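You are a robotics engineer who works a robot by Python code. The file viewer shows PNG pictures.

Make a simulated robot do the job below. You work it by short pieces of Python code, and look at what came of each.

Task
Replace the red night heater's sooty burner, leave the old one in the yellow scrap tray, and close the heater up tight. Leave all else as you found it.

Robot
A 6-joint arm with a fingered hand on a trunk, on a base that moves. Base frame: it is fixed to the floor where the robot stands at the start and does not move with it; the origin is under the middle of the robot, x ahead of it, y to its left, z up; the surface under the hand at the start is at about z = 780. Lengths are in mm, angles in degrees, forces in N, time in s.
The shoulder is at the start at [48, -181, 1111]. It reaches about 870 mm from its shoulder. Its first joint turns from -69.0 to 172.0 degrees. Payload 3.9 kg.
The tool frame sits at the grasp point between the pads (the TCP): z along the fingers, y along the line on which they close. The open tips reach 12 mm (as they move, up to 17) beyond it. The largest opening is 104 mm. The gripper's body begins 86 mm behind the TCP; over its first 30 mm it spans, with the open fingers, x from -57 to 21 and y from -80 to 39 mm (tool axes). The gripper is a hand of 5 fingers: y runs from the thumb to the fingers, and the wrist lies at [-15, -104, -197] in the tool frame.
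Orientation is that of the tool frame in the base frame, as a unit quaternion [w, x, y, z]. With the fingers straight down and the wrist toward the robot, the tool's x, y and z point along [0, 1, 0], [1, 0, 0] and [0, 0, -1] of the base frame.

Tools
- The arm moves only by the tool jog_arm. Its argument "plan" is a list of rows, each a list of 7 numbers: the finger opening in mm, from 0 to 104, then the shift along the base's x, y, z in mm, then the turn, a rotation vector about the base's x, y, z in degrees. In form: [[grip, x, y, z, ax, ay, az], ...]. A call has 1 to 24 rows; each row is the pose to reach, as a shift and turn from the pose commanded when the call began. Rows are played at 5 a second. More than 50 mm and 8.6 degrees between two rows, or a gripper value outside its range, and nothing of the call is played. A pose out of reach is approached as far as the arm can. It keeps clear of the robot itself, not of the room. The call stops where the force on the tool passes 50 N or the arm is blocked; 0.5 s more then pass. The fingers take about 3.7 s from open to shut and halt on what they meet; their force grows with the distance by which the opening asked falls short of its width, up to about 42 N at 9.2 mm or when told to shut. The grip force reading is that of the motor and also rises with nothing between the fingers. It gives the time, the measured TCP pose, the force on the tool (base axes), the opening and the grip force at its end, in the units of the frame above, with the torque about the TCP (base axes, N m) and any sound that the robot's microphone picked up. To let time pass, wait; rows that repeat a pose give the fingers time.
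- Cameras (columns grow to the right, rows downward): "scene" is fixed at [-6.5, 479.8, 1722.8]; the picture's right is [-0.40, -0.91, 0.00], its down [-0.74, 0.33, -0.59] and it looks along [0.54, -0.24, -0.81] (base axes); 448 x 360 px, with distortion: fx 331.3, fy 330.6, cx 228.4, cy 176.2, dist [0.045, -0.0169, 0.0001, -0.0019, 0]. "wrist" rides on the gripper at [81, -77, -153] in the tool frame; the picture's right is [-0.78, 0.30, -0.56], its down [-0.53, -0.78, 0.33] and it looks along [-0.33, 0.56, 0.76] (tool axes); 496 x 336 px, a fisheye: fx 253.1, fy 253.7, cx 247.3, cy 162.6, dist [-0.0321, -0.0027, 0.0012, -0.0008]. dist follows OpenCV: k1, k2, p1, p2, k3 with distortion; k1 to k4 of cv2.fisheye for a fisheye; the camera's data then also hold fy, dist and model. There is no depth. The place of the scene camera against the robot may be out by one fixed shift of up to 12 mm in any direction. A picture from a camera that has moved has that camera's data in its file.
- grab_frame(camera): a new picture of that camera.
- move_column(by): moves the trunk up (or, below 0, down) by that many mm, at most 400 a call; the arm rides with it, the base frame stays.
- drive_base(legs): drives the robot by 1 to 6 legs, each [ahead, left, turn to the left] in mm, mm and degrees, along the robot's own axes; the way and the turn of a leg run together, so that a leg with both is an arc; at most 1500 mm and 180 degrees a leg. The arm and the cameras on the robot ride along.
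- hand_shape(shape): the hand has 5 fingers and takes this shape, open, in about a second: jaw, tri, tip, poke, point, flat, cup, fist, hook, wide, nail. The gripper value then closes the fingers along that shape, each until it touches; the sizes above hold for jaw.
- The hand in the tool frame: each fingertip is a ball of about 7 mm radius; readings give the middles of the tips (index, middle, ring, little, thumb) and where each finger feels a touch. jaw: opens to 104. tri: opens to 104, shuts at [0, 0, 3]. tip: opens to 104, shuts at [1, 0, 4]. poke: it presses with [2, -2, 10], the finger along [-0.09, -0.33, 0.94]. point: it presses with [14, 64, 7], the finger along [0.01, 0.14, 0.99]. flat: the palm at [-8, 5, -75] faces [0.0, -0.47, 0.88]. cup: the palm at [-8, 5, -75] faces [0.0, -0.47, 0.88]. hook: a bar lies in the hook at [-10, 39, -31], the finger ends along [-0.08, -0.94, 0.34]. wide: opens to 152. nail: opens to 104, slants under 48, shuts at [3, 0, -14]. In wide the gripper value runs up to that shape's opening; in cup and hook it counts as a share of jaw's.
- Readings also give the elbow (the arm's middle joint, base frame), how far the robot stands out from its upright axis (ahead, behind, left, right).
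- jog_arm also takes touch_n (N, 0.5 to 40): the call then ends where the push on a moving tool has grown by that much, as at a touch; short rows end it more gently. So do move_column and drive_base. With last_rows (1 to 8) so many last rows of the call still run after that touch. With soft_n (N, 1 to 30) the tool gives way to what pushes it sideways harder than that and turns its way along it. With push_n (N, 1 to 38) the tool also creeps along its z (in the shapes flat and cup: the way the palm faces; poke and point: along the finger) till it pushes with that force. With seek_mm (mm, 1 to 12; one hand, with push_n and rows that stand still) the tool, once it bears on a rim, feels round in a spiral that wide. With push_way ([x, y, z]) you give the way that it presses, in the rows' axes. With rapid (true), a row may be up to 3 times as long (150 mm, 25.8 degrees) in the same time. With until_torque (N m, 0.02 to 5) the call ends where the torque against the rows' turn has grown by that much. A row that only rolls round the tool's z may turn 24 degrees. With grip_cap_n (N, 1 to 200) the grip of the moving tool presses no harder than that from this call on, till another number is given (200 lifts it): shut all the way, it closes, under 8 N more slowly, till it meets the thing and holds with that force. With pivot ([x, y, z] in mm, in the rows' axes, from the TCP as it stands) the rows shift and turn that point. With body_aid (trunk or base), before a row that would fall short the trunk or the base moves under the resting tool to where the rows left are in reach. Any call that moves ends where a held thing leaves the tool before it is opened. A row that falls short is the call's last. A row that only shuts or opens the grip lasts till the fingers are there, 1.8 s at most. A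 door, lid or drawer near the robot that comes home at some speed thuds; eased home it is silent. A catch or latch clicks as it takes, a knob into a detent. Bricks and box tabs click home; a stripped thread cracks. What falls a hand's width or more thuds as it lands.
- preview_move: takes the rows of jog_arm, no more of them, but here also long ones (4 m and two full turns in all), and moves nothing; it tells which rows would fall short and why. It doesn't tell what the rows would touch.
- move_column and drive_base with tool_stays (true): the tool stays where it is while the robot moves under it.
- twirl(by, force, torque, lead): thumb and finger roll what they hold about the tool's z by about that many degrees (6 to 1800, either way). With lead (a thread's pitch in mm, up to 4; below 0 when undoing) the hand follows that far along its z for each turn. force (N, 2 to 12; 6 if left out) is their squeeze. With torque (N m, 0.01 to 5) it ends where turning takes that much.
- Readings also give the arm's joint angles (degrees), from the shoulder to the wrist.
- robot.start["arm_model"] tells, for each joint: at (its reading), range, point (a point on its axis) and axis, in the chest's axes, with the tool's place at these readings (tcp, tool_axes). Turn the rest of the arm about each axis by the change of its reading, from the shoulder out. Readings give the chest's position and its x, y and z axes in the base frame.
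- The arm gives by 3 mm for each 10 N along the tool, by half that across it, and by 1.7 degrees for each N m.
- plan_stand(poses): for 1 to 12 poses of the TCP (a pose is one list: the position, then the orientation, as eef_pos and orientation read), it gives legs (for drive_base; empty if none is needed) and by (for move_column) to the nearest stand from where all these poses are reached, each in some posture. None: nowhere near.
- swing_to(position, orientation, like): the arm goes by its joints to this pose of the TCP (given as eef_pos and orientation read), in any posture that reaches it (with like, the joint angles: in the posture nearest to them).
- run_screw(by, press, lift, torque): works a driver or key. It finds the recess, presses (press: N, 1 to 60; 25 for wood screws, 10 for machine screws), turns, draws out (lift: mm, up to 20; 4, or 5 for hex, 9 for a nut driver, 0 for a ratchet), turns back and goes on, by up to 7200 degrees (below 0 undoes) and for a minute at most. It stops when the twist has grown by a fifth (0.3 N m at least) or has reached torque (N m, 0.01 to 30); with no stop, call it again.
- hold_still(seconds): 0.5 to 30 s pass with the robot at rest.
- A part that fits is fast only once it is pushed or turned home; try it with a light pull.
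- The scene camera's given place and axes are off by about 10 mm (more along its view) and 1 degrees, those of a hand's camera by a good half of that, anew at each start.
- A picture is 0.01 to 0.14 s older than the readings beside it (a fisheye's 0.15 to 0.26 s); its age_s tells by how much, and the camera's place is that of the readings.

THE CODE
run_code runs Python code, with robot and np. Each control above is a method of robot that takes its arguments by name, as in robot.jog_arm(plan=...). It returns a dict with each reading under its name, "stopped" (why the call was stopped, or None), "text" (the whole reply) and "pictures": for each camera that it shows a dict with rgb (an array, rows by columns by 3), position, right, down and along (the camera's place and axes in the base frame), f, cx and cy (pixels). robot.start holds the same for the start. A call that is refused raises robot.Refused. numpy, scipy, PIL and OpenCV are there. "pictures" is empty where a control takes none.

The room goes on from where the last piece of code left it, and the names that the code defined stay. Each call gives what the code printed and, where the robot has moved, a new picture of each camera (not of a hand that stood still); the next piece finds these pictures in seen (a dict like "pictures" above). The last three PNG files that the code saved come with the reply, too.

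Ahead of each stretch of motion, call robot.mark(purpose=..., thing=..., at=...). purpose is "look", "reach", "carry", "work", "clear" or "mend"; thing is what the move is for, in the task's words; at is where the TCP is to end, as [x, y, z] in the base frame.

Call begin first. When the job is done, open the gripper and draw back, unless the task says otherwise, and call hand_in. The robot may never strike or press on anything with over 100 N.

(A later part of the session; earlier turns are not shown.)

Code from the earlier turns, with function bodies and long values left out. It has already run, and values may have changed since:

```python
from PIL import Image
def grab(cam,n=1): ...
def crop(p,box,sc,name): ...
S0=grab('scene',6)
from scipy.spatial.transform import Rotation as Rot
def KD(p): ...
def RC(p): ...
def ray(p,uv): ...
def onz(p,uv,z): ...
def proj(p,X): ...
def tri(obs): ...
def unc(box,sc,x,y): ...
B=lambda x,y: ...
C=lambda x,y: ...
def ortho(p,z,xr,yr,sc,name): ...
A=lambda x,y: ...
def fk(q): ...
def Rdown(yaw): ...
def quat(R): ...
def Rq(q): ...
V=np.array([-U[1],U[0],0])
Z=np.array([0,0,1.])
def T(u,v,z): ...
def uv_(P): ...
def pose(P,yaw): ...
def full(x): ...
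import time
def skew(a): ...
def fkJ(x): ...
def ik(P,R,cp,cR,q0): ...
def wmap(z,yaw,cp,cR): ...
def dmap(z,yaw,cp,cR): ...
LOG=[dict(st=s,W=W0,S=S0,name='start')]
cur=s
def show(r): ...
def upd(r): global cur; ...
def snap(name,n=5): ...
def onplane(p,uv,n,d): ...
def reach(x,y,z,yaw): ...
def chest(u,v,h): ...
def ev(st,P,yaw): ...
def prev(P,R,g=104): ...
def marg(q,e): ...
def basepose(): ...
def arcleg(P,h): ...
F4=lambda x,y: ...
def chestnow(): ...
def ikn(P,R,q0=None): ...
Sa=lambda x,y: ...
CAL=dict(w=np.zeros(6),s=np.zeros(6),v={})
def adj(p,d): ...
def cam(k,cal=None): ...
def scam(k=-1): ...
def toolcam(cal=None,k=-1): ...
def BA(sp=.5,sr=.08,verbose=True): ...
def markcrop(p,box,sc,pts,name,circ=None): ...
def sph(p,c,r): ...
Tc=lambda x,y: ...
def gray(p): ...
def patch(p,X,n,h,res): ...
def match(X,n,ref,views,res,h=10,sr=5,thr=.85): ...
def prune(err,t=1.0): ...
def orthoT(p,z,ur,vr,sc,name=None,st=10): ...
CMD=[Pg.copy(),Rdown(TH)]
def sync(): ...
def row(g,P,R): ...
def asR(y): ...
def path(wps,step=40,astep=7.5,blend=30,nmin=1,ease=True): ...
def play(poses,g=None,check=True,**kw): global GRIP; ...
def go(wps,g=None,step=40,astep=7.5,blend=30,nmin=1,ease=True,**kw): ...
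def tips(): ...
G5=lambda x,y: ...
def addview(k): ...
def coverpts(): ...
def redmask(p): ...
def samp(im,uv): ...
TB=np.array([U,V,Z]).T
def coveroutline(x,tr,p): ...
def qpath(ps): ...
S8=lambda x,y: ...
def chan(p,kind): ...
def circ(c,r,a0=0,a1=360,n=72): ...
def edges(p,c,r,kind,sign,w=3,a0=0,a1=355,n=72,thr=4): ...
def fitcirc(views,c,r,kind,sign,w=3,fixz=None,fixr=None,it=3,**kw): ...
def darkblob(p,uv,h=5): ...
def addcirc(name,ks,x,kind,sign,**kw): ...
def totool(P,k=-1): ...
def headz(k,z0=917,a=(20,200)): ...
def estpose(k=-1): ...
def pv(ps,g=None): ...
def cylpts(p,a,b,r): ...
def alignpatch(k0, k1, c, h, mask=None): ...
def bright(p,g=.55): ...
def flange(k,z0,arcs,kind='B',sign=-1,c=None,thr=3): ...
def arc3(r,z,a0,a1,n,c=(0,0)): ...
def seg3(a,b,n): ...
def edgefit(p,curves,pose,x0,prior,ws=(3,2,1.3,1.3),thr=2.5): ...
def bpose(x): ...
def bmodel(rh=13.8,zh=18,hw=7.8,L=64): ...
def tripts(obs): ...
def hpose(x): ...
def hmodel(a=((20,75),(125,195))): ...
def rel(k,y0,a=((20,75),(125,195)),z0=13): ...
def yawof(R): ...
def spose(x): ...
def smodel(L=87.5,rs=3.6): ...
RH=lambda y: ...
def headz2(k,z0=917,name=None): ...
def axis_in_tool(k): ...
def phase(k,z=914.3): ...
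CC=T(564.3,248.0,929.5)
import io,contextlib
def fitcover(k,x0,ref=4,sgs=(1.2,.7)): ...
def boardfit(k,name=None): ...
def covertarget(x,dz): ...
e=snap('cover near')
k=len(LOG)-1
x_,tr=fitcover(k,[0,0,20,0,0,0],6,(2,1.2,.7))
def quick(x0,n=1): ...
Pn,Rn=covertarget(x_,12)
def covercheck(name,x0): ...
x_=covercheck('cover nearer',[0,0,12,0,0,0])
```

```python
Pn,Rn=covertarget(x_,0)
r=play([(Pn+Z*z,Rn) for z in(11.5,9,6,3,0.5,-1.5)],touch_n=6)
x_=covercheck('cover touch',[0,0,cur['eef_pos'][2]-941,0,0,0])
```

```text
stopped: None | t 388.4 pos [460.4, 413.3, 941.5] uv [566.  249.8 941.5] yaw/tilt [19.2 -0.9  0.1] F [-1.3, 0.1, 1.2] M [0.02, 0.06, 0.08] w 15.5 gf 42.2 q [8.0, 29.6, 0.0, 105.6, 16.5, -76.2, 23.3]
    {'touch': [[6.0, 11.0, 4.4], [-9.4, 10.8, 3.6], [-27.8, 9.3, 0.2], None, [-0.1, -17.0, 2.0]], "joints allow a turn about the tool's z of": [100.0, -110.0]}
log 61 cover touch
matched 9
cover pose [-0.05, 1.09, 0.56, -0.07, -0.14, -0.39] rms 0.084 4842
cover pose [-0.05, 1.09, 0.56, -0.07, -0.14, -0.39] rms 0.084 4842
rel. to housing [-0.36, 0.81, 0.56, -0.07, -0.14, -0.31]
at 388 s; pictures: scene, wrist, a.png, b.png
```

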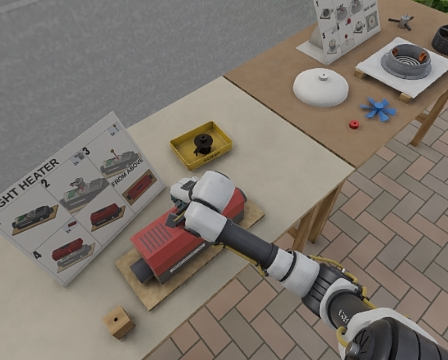

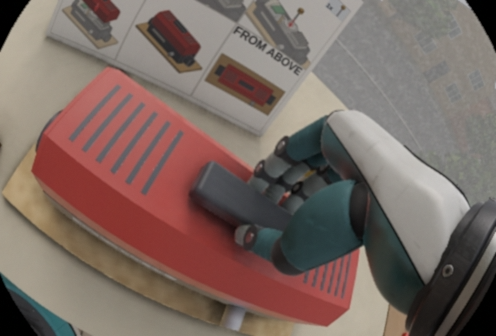

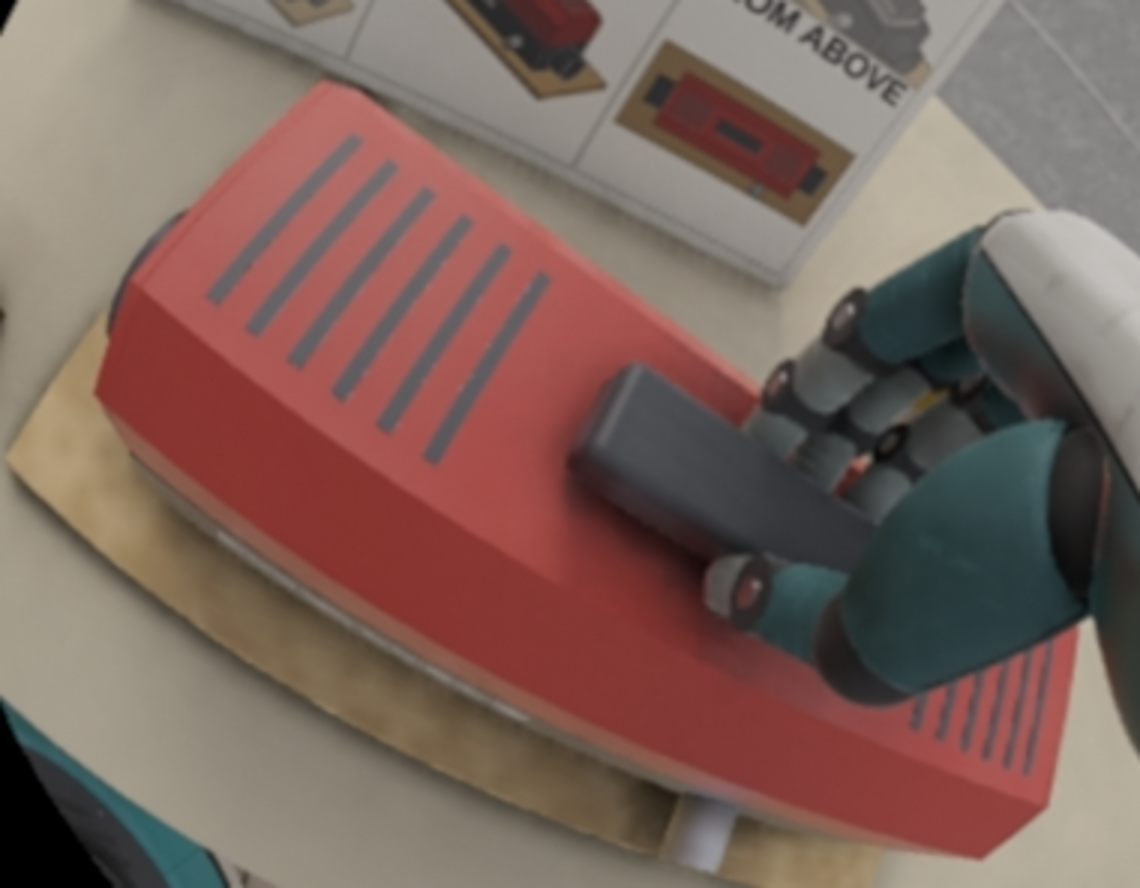

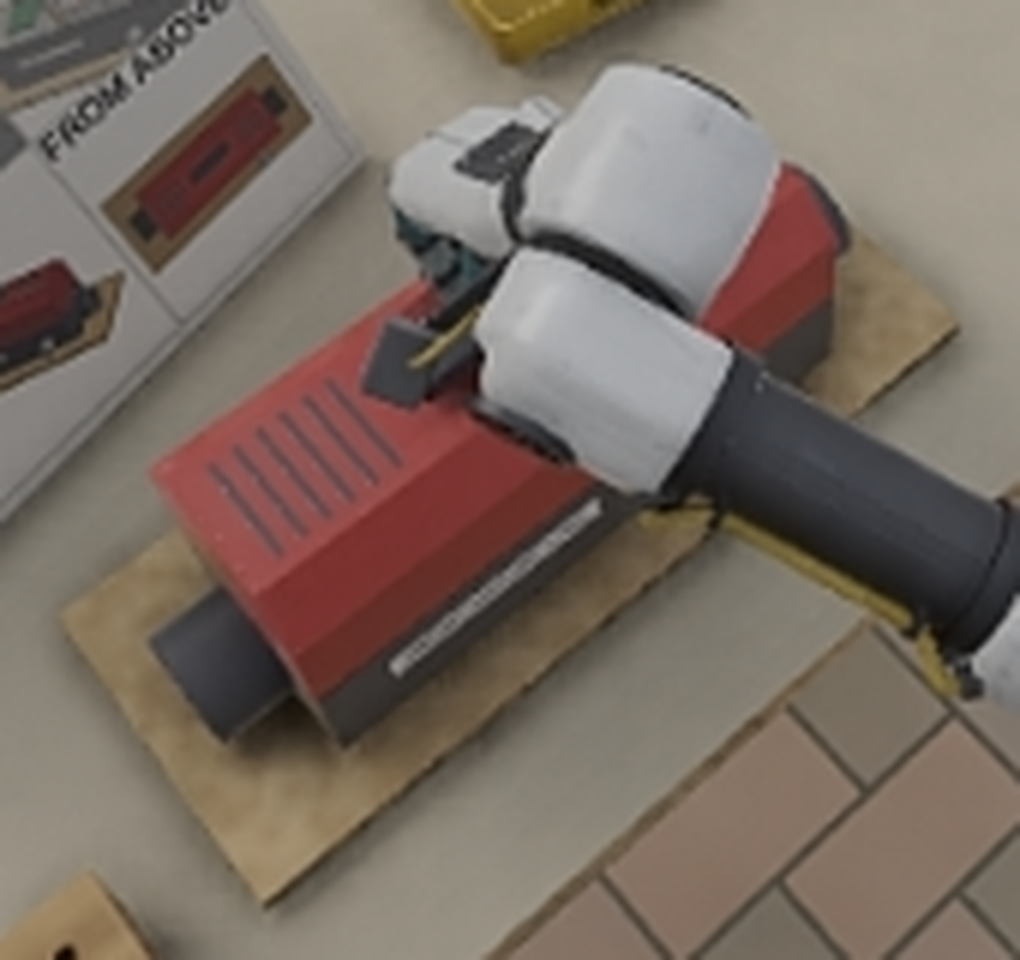

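```python
robot.mark(purpose='work',thing="heater's cover",at=(CMD[0]-Z*2).tolist())
P1=CMD[0].copy()-V*.5;R1=CMD[1].copy()
r=play([(P1-Z*z,R1) for z in(1.5,3,4.5,6,7,7)],touch_n=28)
x_=covercheck('cover pressed',[0,0,0,0,0,0])
```

```text
stopped: None | t 389.8 pos [461.5, 413.1, 940.9] uv [567.  249.3 940.9] yaw/tilt [19.2 -1.2  0.1] F [-0.1, -0.6, 12.2] M [-0.07, 0.21, 0.1] w 15.7 gf 42.1 q [8.1, 29.6, 0.0, 104.9, 16.6, -75.5, 22.9]
    {'touch': [[5.7, 10.7, 3.8], [-10.4, 10.9, 3.4], [-26.8, 10.6, 0.0], [-45.8, 10.2, -5.4], [0.0, -18.1, 3.2]], "joints allow a turn about the tool's z of": [100.0, -110.0], 'heard': 'snap'}
log 62 cover pressed
matched 10
cover pose [-0.47, 0.56, -0.18, 0.01, -0.05, -0.39] rms 0.09 4844
cover pose [-0.47, 0.56, -0.17, 0.01, -0.05, -0.39] rms 0.09 4852
rel. to housing [-0.34, 0.06, -0.17, 0.01, -0.05, -0.36]
at 390 s; pictures: scene, wrist, a.png, b.png
```

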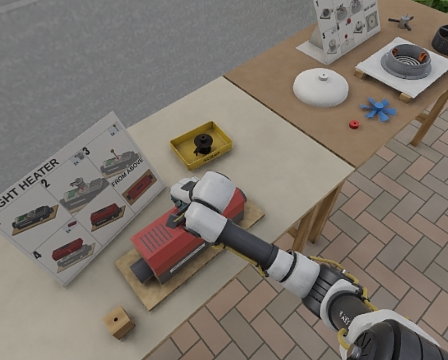

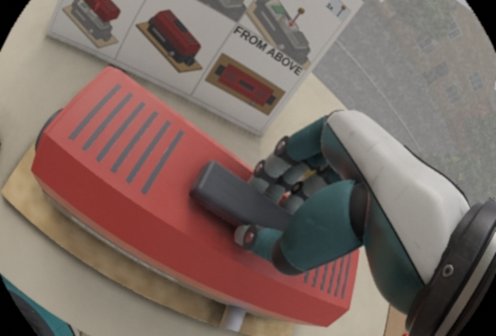

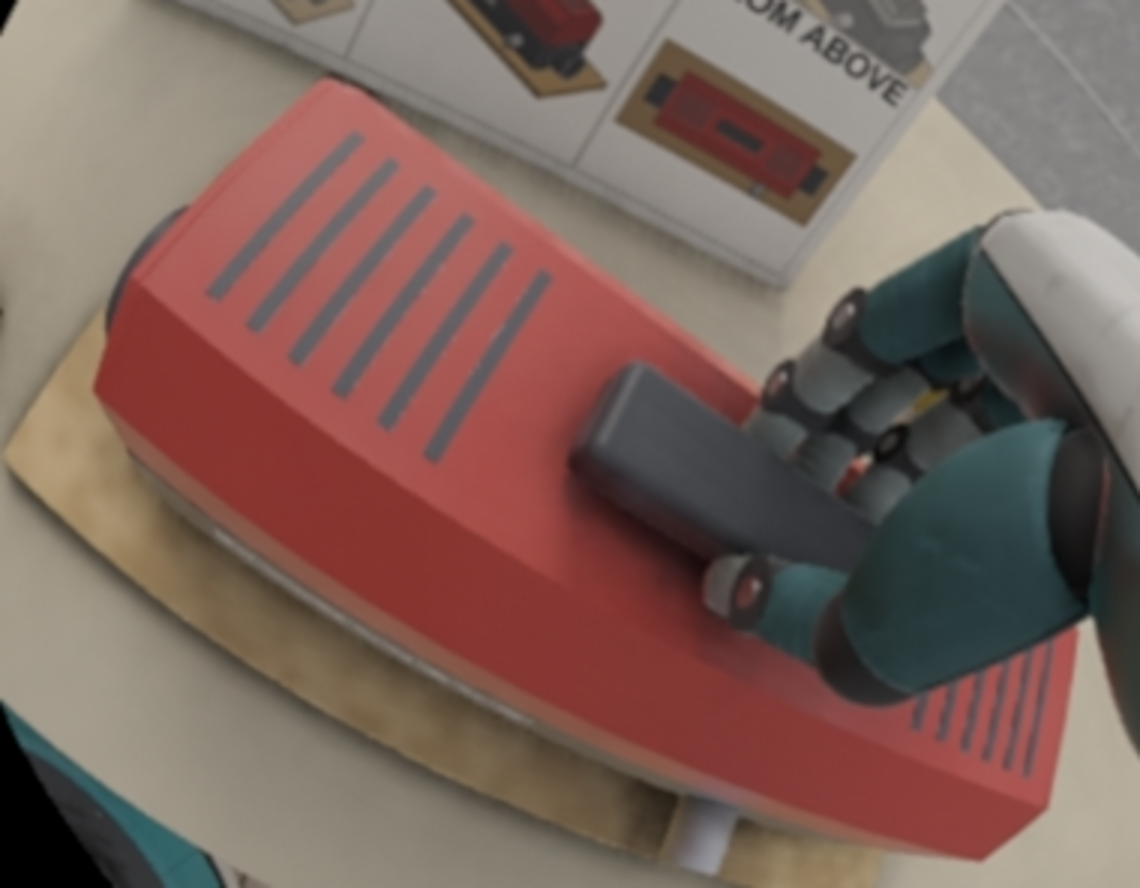

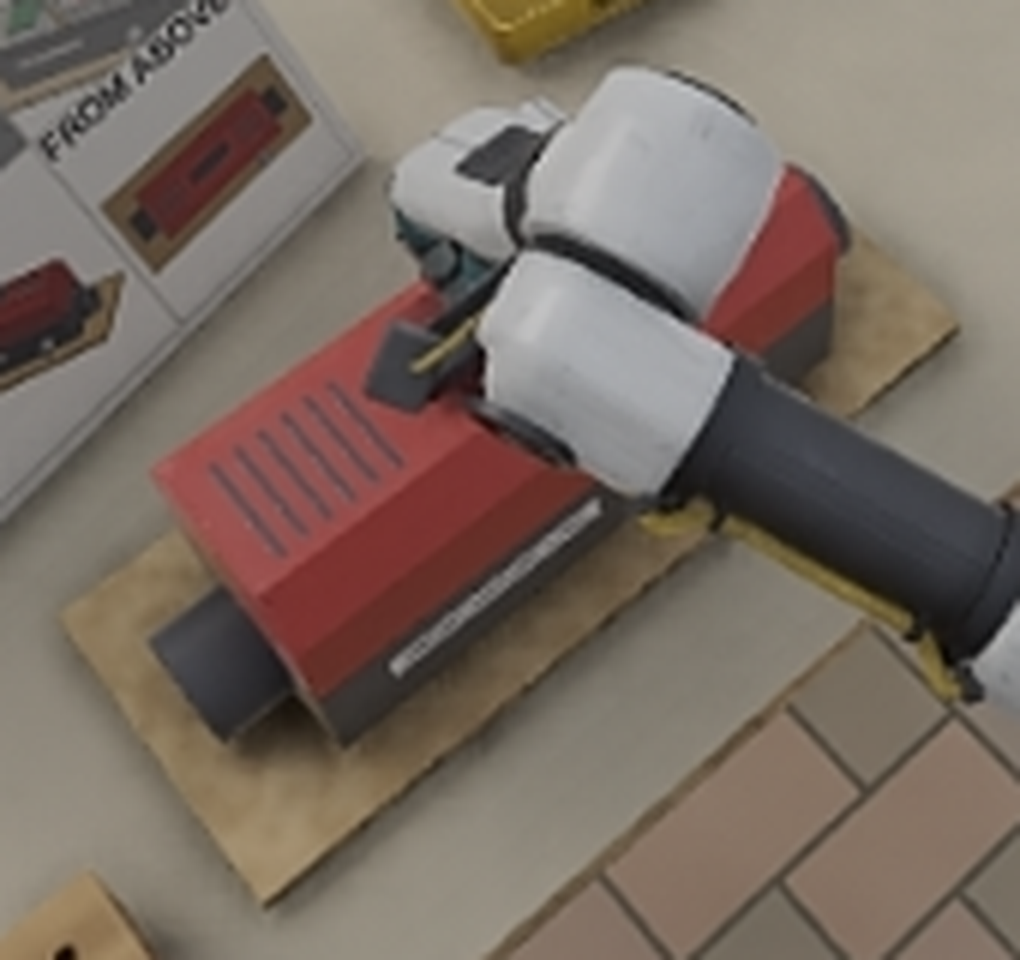

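```python
r=play([(P1+Z*z,R1) for z in(-4,-1.5,0.5,2,2,2,2)])
```

```text
stopped: None | t 391.3 pos [461.5, 412.9, 941.4] uv [566.9 249.1 941.4] yaw/tilt [19.4 -0.8  0.3] F [0.5, 3.3, -1.3] M [0.0, 0.04, 0.15] w 15.6 gf 41.6 q [7.9, 30.0, 0.0, 105.6, 17.0, -76.1, 23.3]
    {'mean force': [1.17, 2.61, -1.8], 'touch': [[6.2, 10.7, 3.0], [-9.9, 10.9, 3.5], [-27.1, 10.4, -0.3], [-45.0, 10.2, -5.7], [-0.7, -17.0, 2.2]], "joints allow a turn about the tool's z of": [100.0, -110.0]}
at 391 s; pictures: scene, wrist
```

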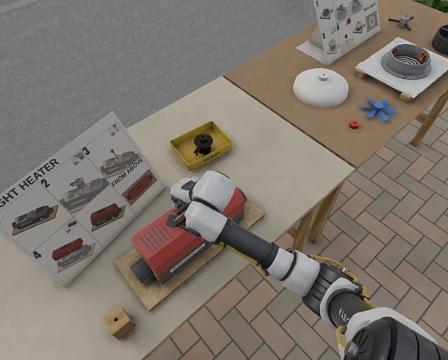

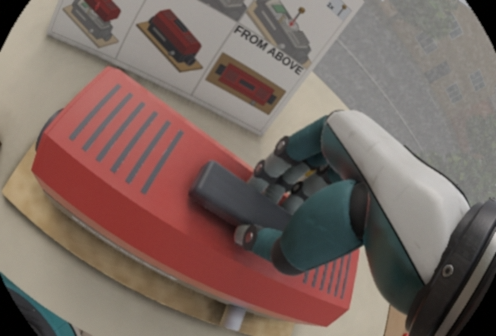

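```python
r=play([(P1+Z*z,R1) for z in(3.3,4.5,4.5,4.5,4.5)])
x_=covercheck('cover pulled',[0,0,0,0,0,0])
```

```text
stopped: None | t 392.4 pos [461.8, 413.0, 941.8] uv [567.3 249.1 941.8] yaw/tilt [19.4 -0.5  0.2] F [1.7, 4.0, -5.2] M [0.01, 0.0, 0.21] w 15.6 gf 42.0 q [7.8, 30.1, 0.0, 105.8, 17.2, -76.2, 23.3]
    {'mean force': [2.01, 3.68, -5.63], 'touch': [[5.0, 10.8, 4.2], [-9.6, 11.5, 3.6], [-26.5, 9.6, 0.5], [-44.4, 10.0, -5.7], [-0.3, -17.1, 2.7]], "joints allow a turn about the tool's z of": [100.0, -110.0]}
log 63 cover pulled
matched 9
cover pose [-0.5, 0.73, -0.07, -0.0, 0.01, -0.43] rms 0.08 4851
cover pose [-0.5, 0.73, -0.07, -0.0, 0.01, -0.43] rms 0.08 4853
rel. to housing [-0.03, 0.03, -0.07, -0.0, 0.01, -0.35]
at 392 s; pictures: scene, wrist, a.png, b.png
```

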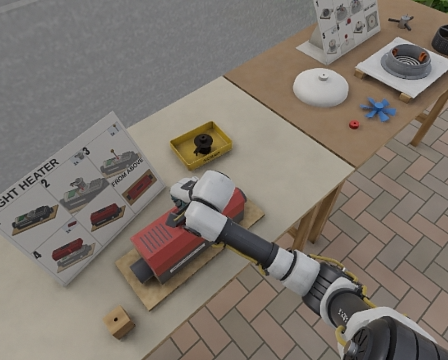

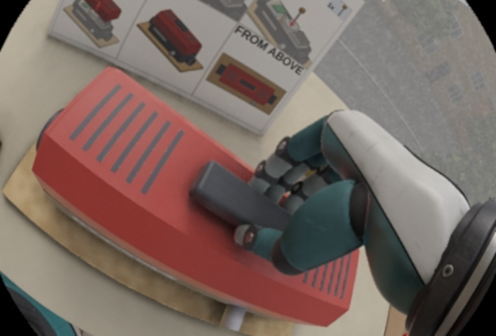

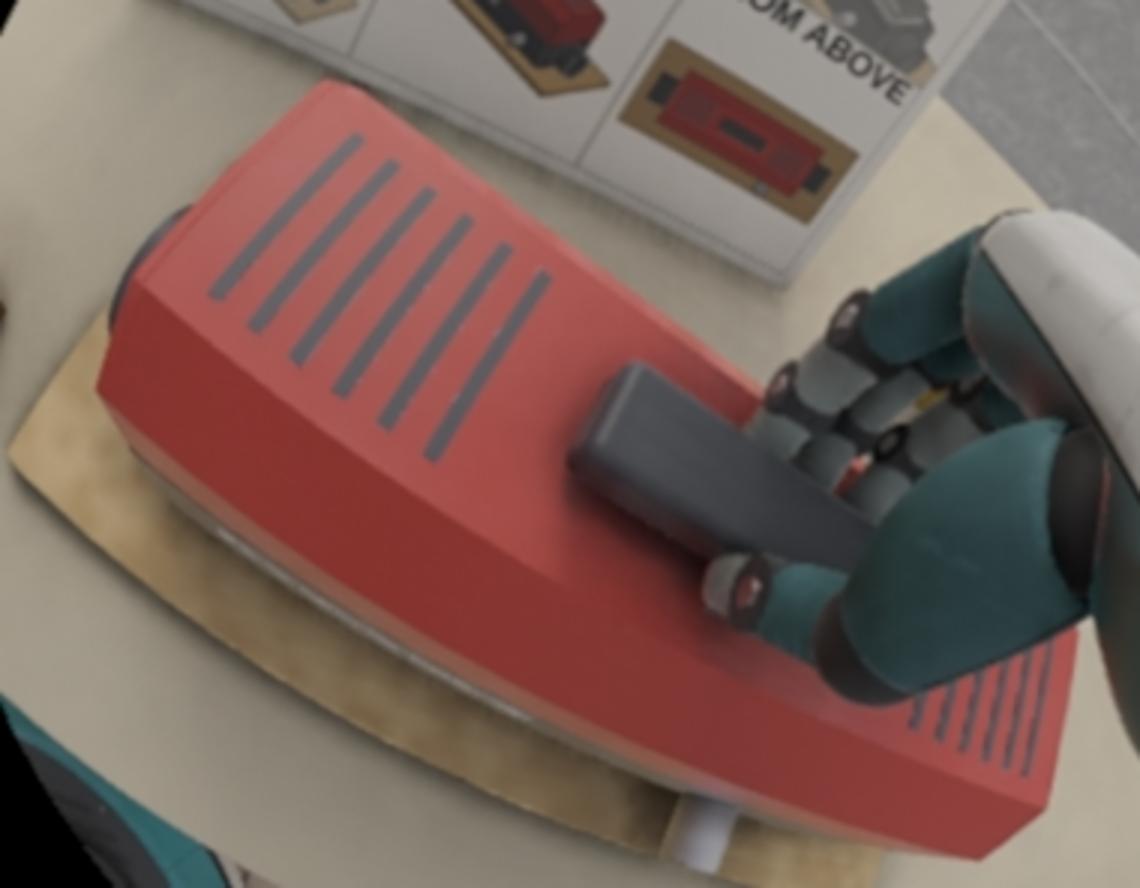

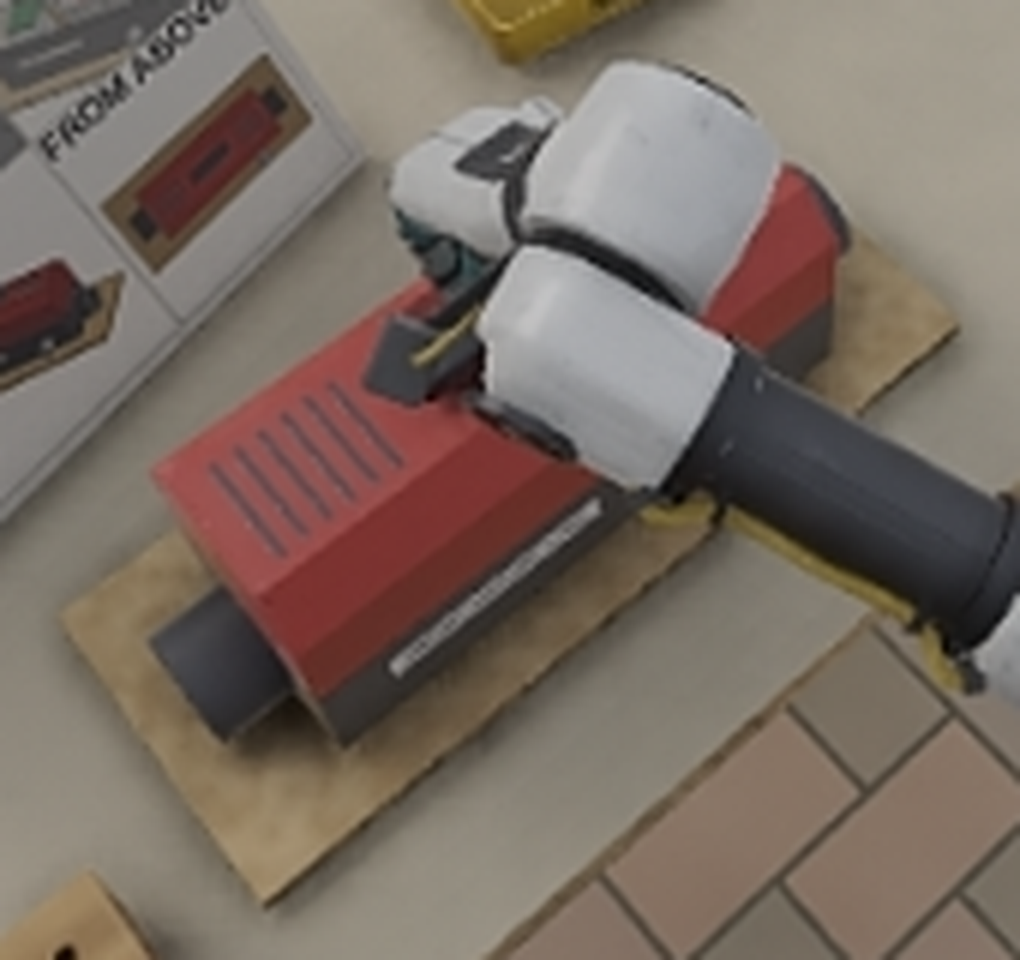

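```python
END=T(530,250,1085)
robot.mark(purpose='clear',thing="heater's cover",at=END.tolist())
r=play([(P1+Z*2.5,R1)]*2,g=56)
r=go([(CMD[0]+Z*50,1),(END,10)],g=80,step=34,blend=20)
e=snap('end');k=len(LOG)-1;addview(k);BA(sp=1.,sr=.1,verbose=False);fitcover(k,np.zeros(6),4)
crop(e['S'],(0,0,448,360),3,'a.png')
a=e['S']['rgb'].astype(float);b=S0['rgb'].astype(float);d=np.abs(a*np.median(b)/np.median(a)-b).max(2)
Image.fromarray(np.clip(d*4,0,255).astype(np.uint8)).resize((896,720)).save('b.png')
```

```text
stopped: None | t 393.3 pos [461.3, 411.1, 942.3] uv [566.2 247.4 942.3] yaw/tilt [19.1 -0.9  0.1] F [-0.4, -0.2, 0.6] M [0.0, 0.0, -0.01] w 46.5 gf 0.2 q [7.8, 29.8, 0.0, 105.8, 16.6, -76.2, 23.5]
    {"joints allow a turn about the tool's z of": [100.0, -110.0]}
stopped: None | t 395.1 pos [424.7, 401.4, 1087.6] uv [ 528.4  249.6 1087.6] yaw/tilt [28.2 -0.1 -0.2] F [-0.6, -0.3, -0.3] M [-0.03, -0.01, -0.01] w 76.4 gf 0.0 q [9.1, 55.7, 0.0, 125.5, 43.0, -87.0, 34.7]
    {"joints allow a turn about the tool's z of": [40.0, -90.0]}
log 64 end
matched 27
cover pose [0.2, -0.18, 0.08, 0.14, 1.11, -0.01] rms 0.142 3541
at 395 s; pictures: scene, wrist, a.png, b.png
```

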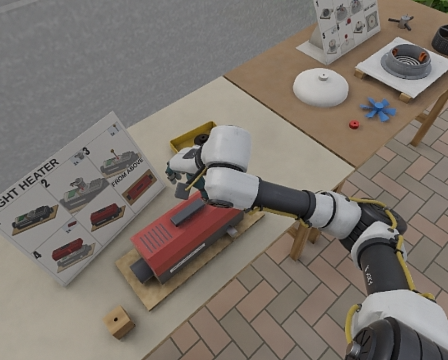

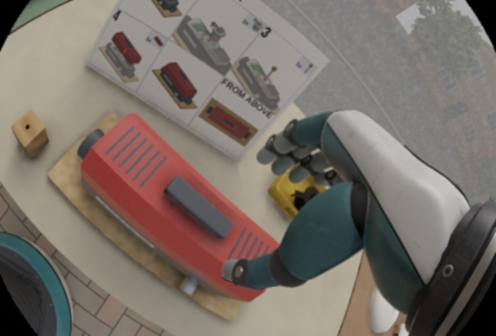

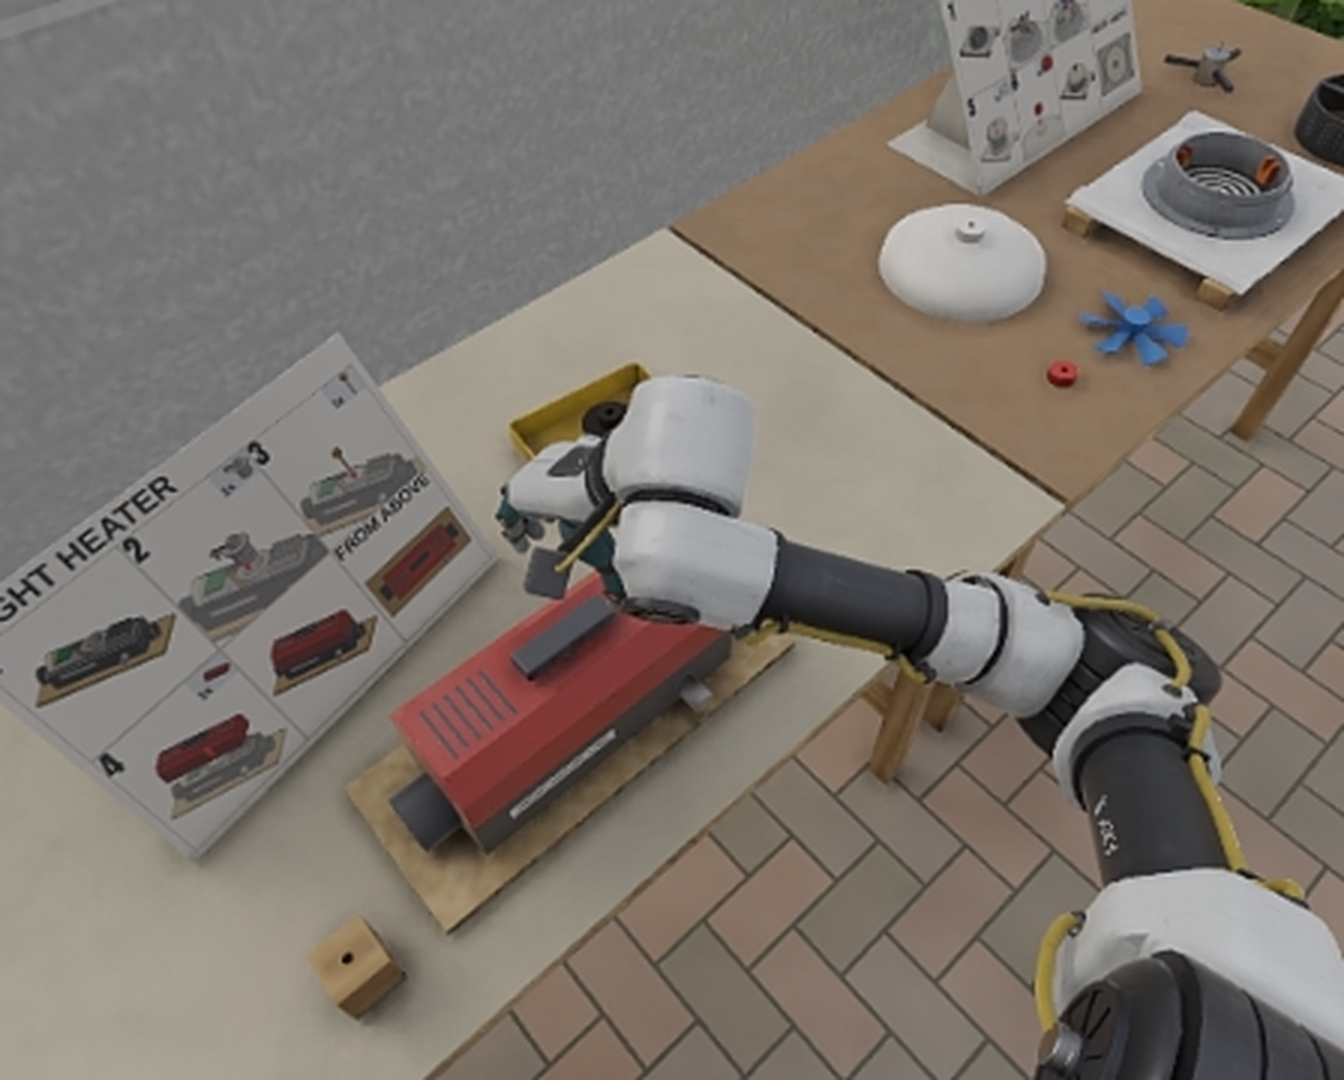

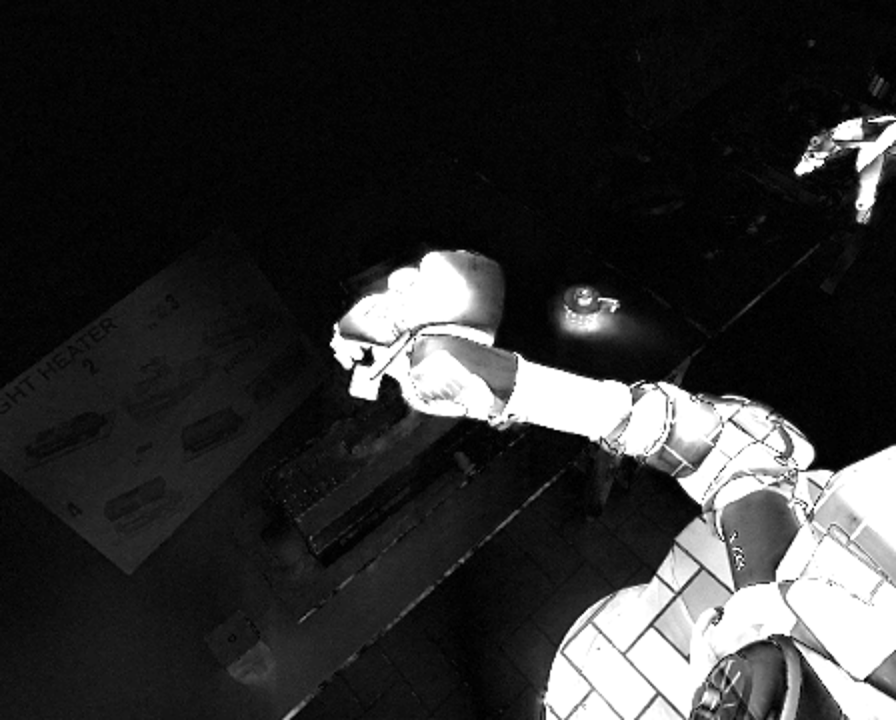

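Request:
hand_in()

```text
Handed in.
```

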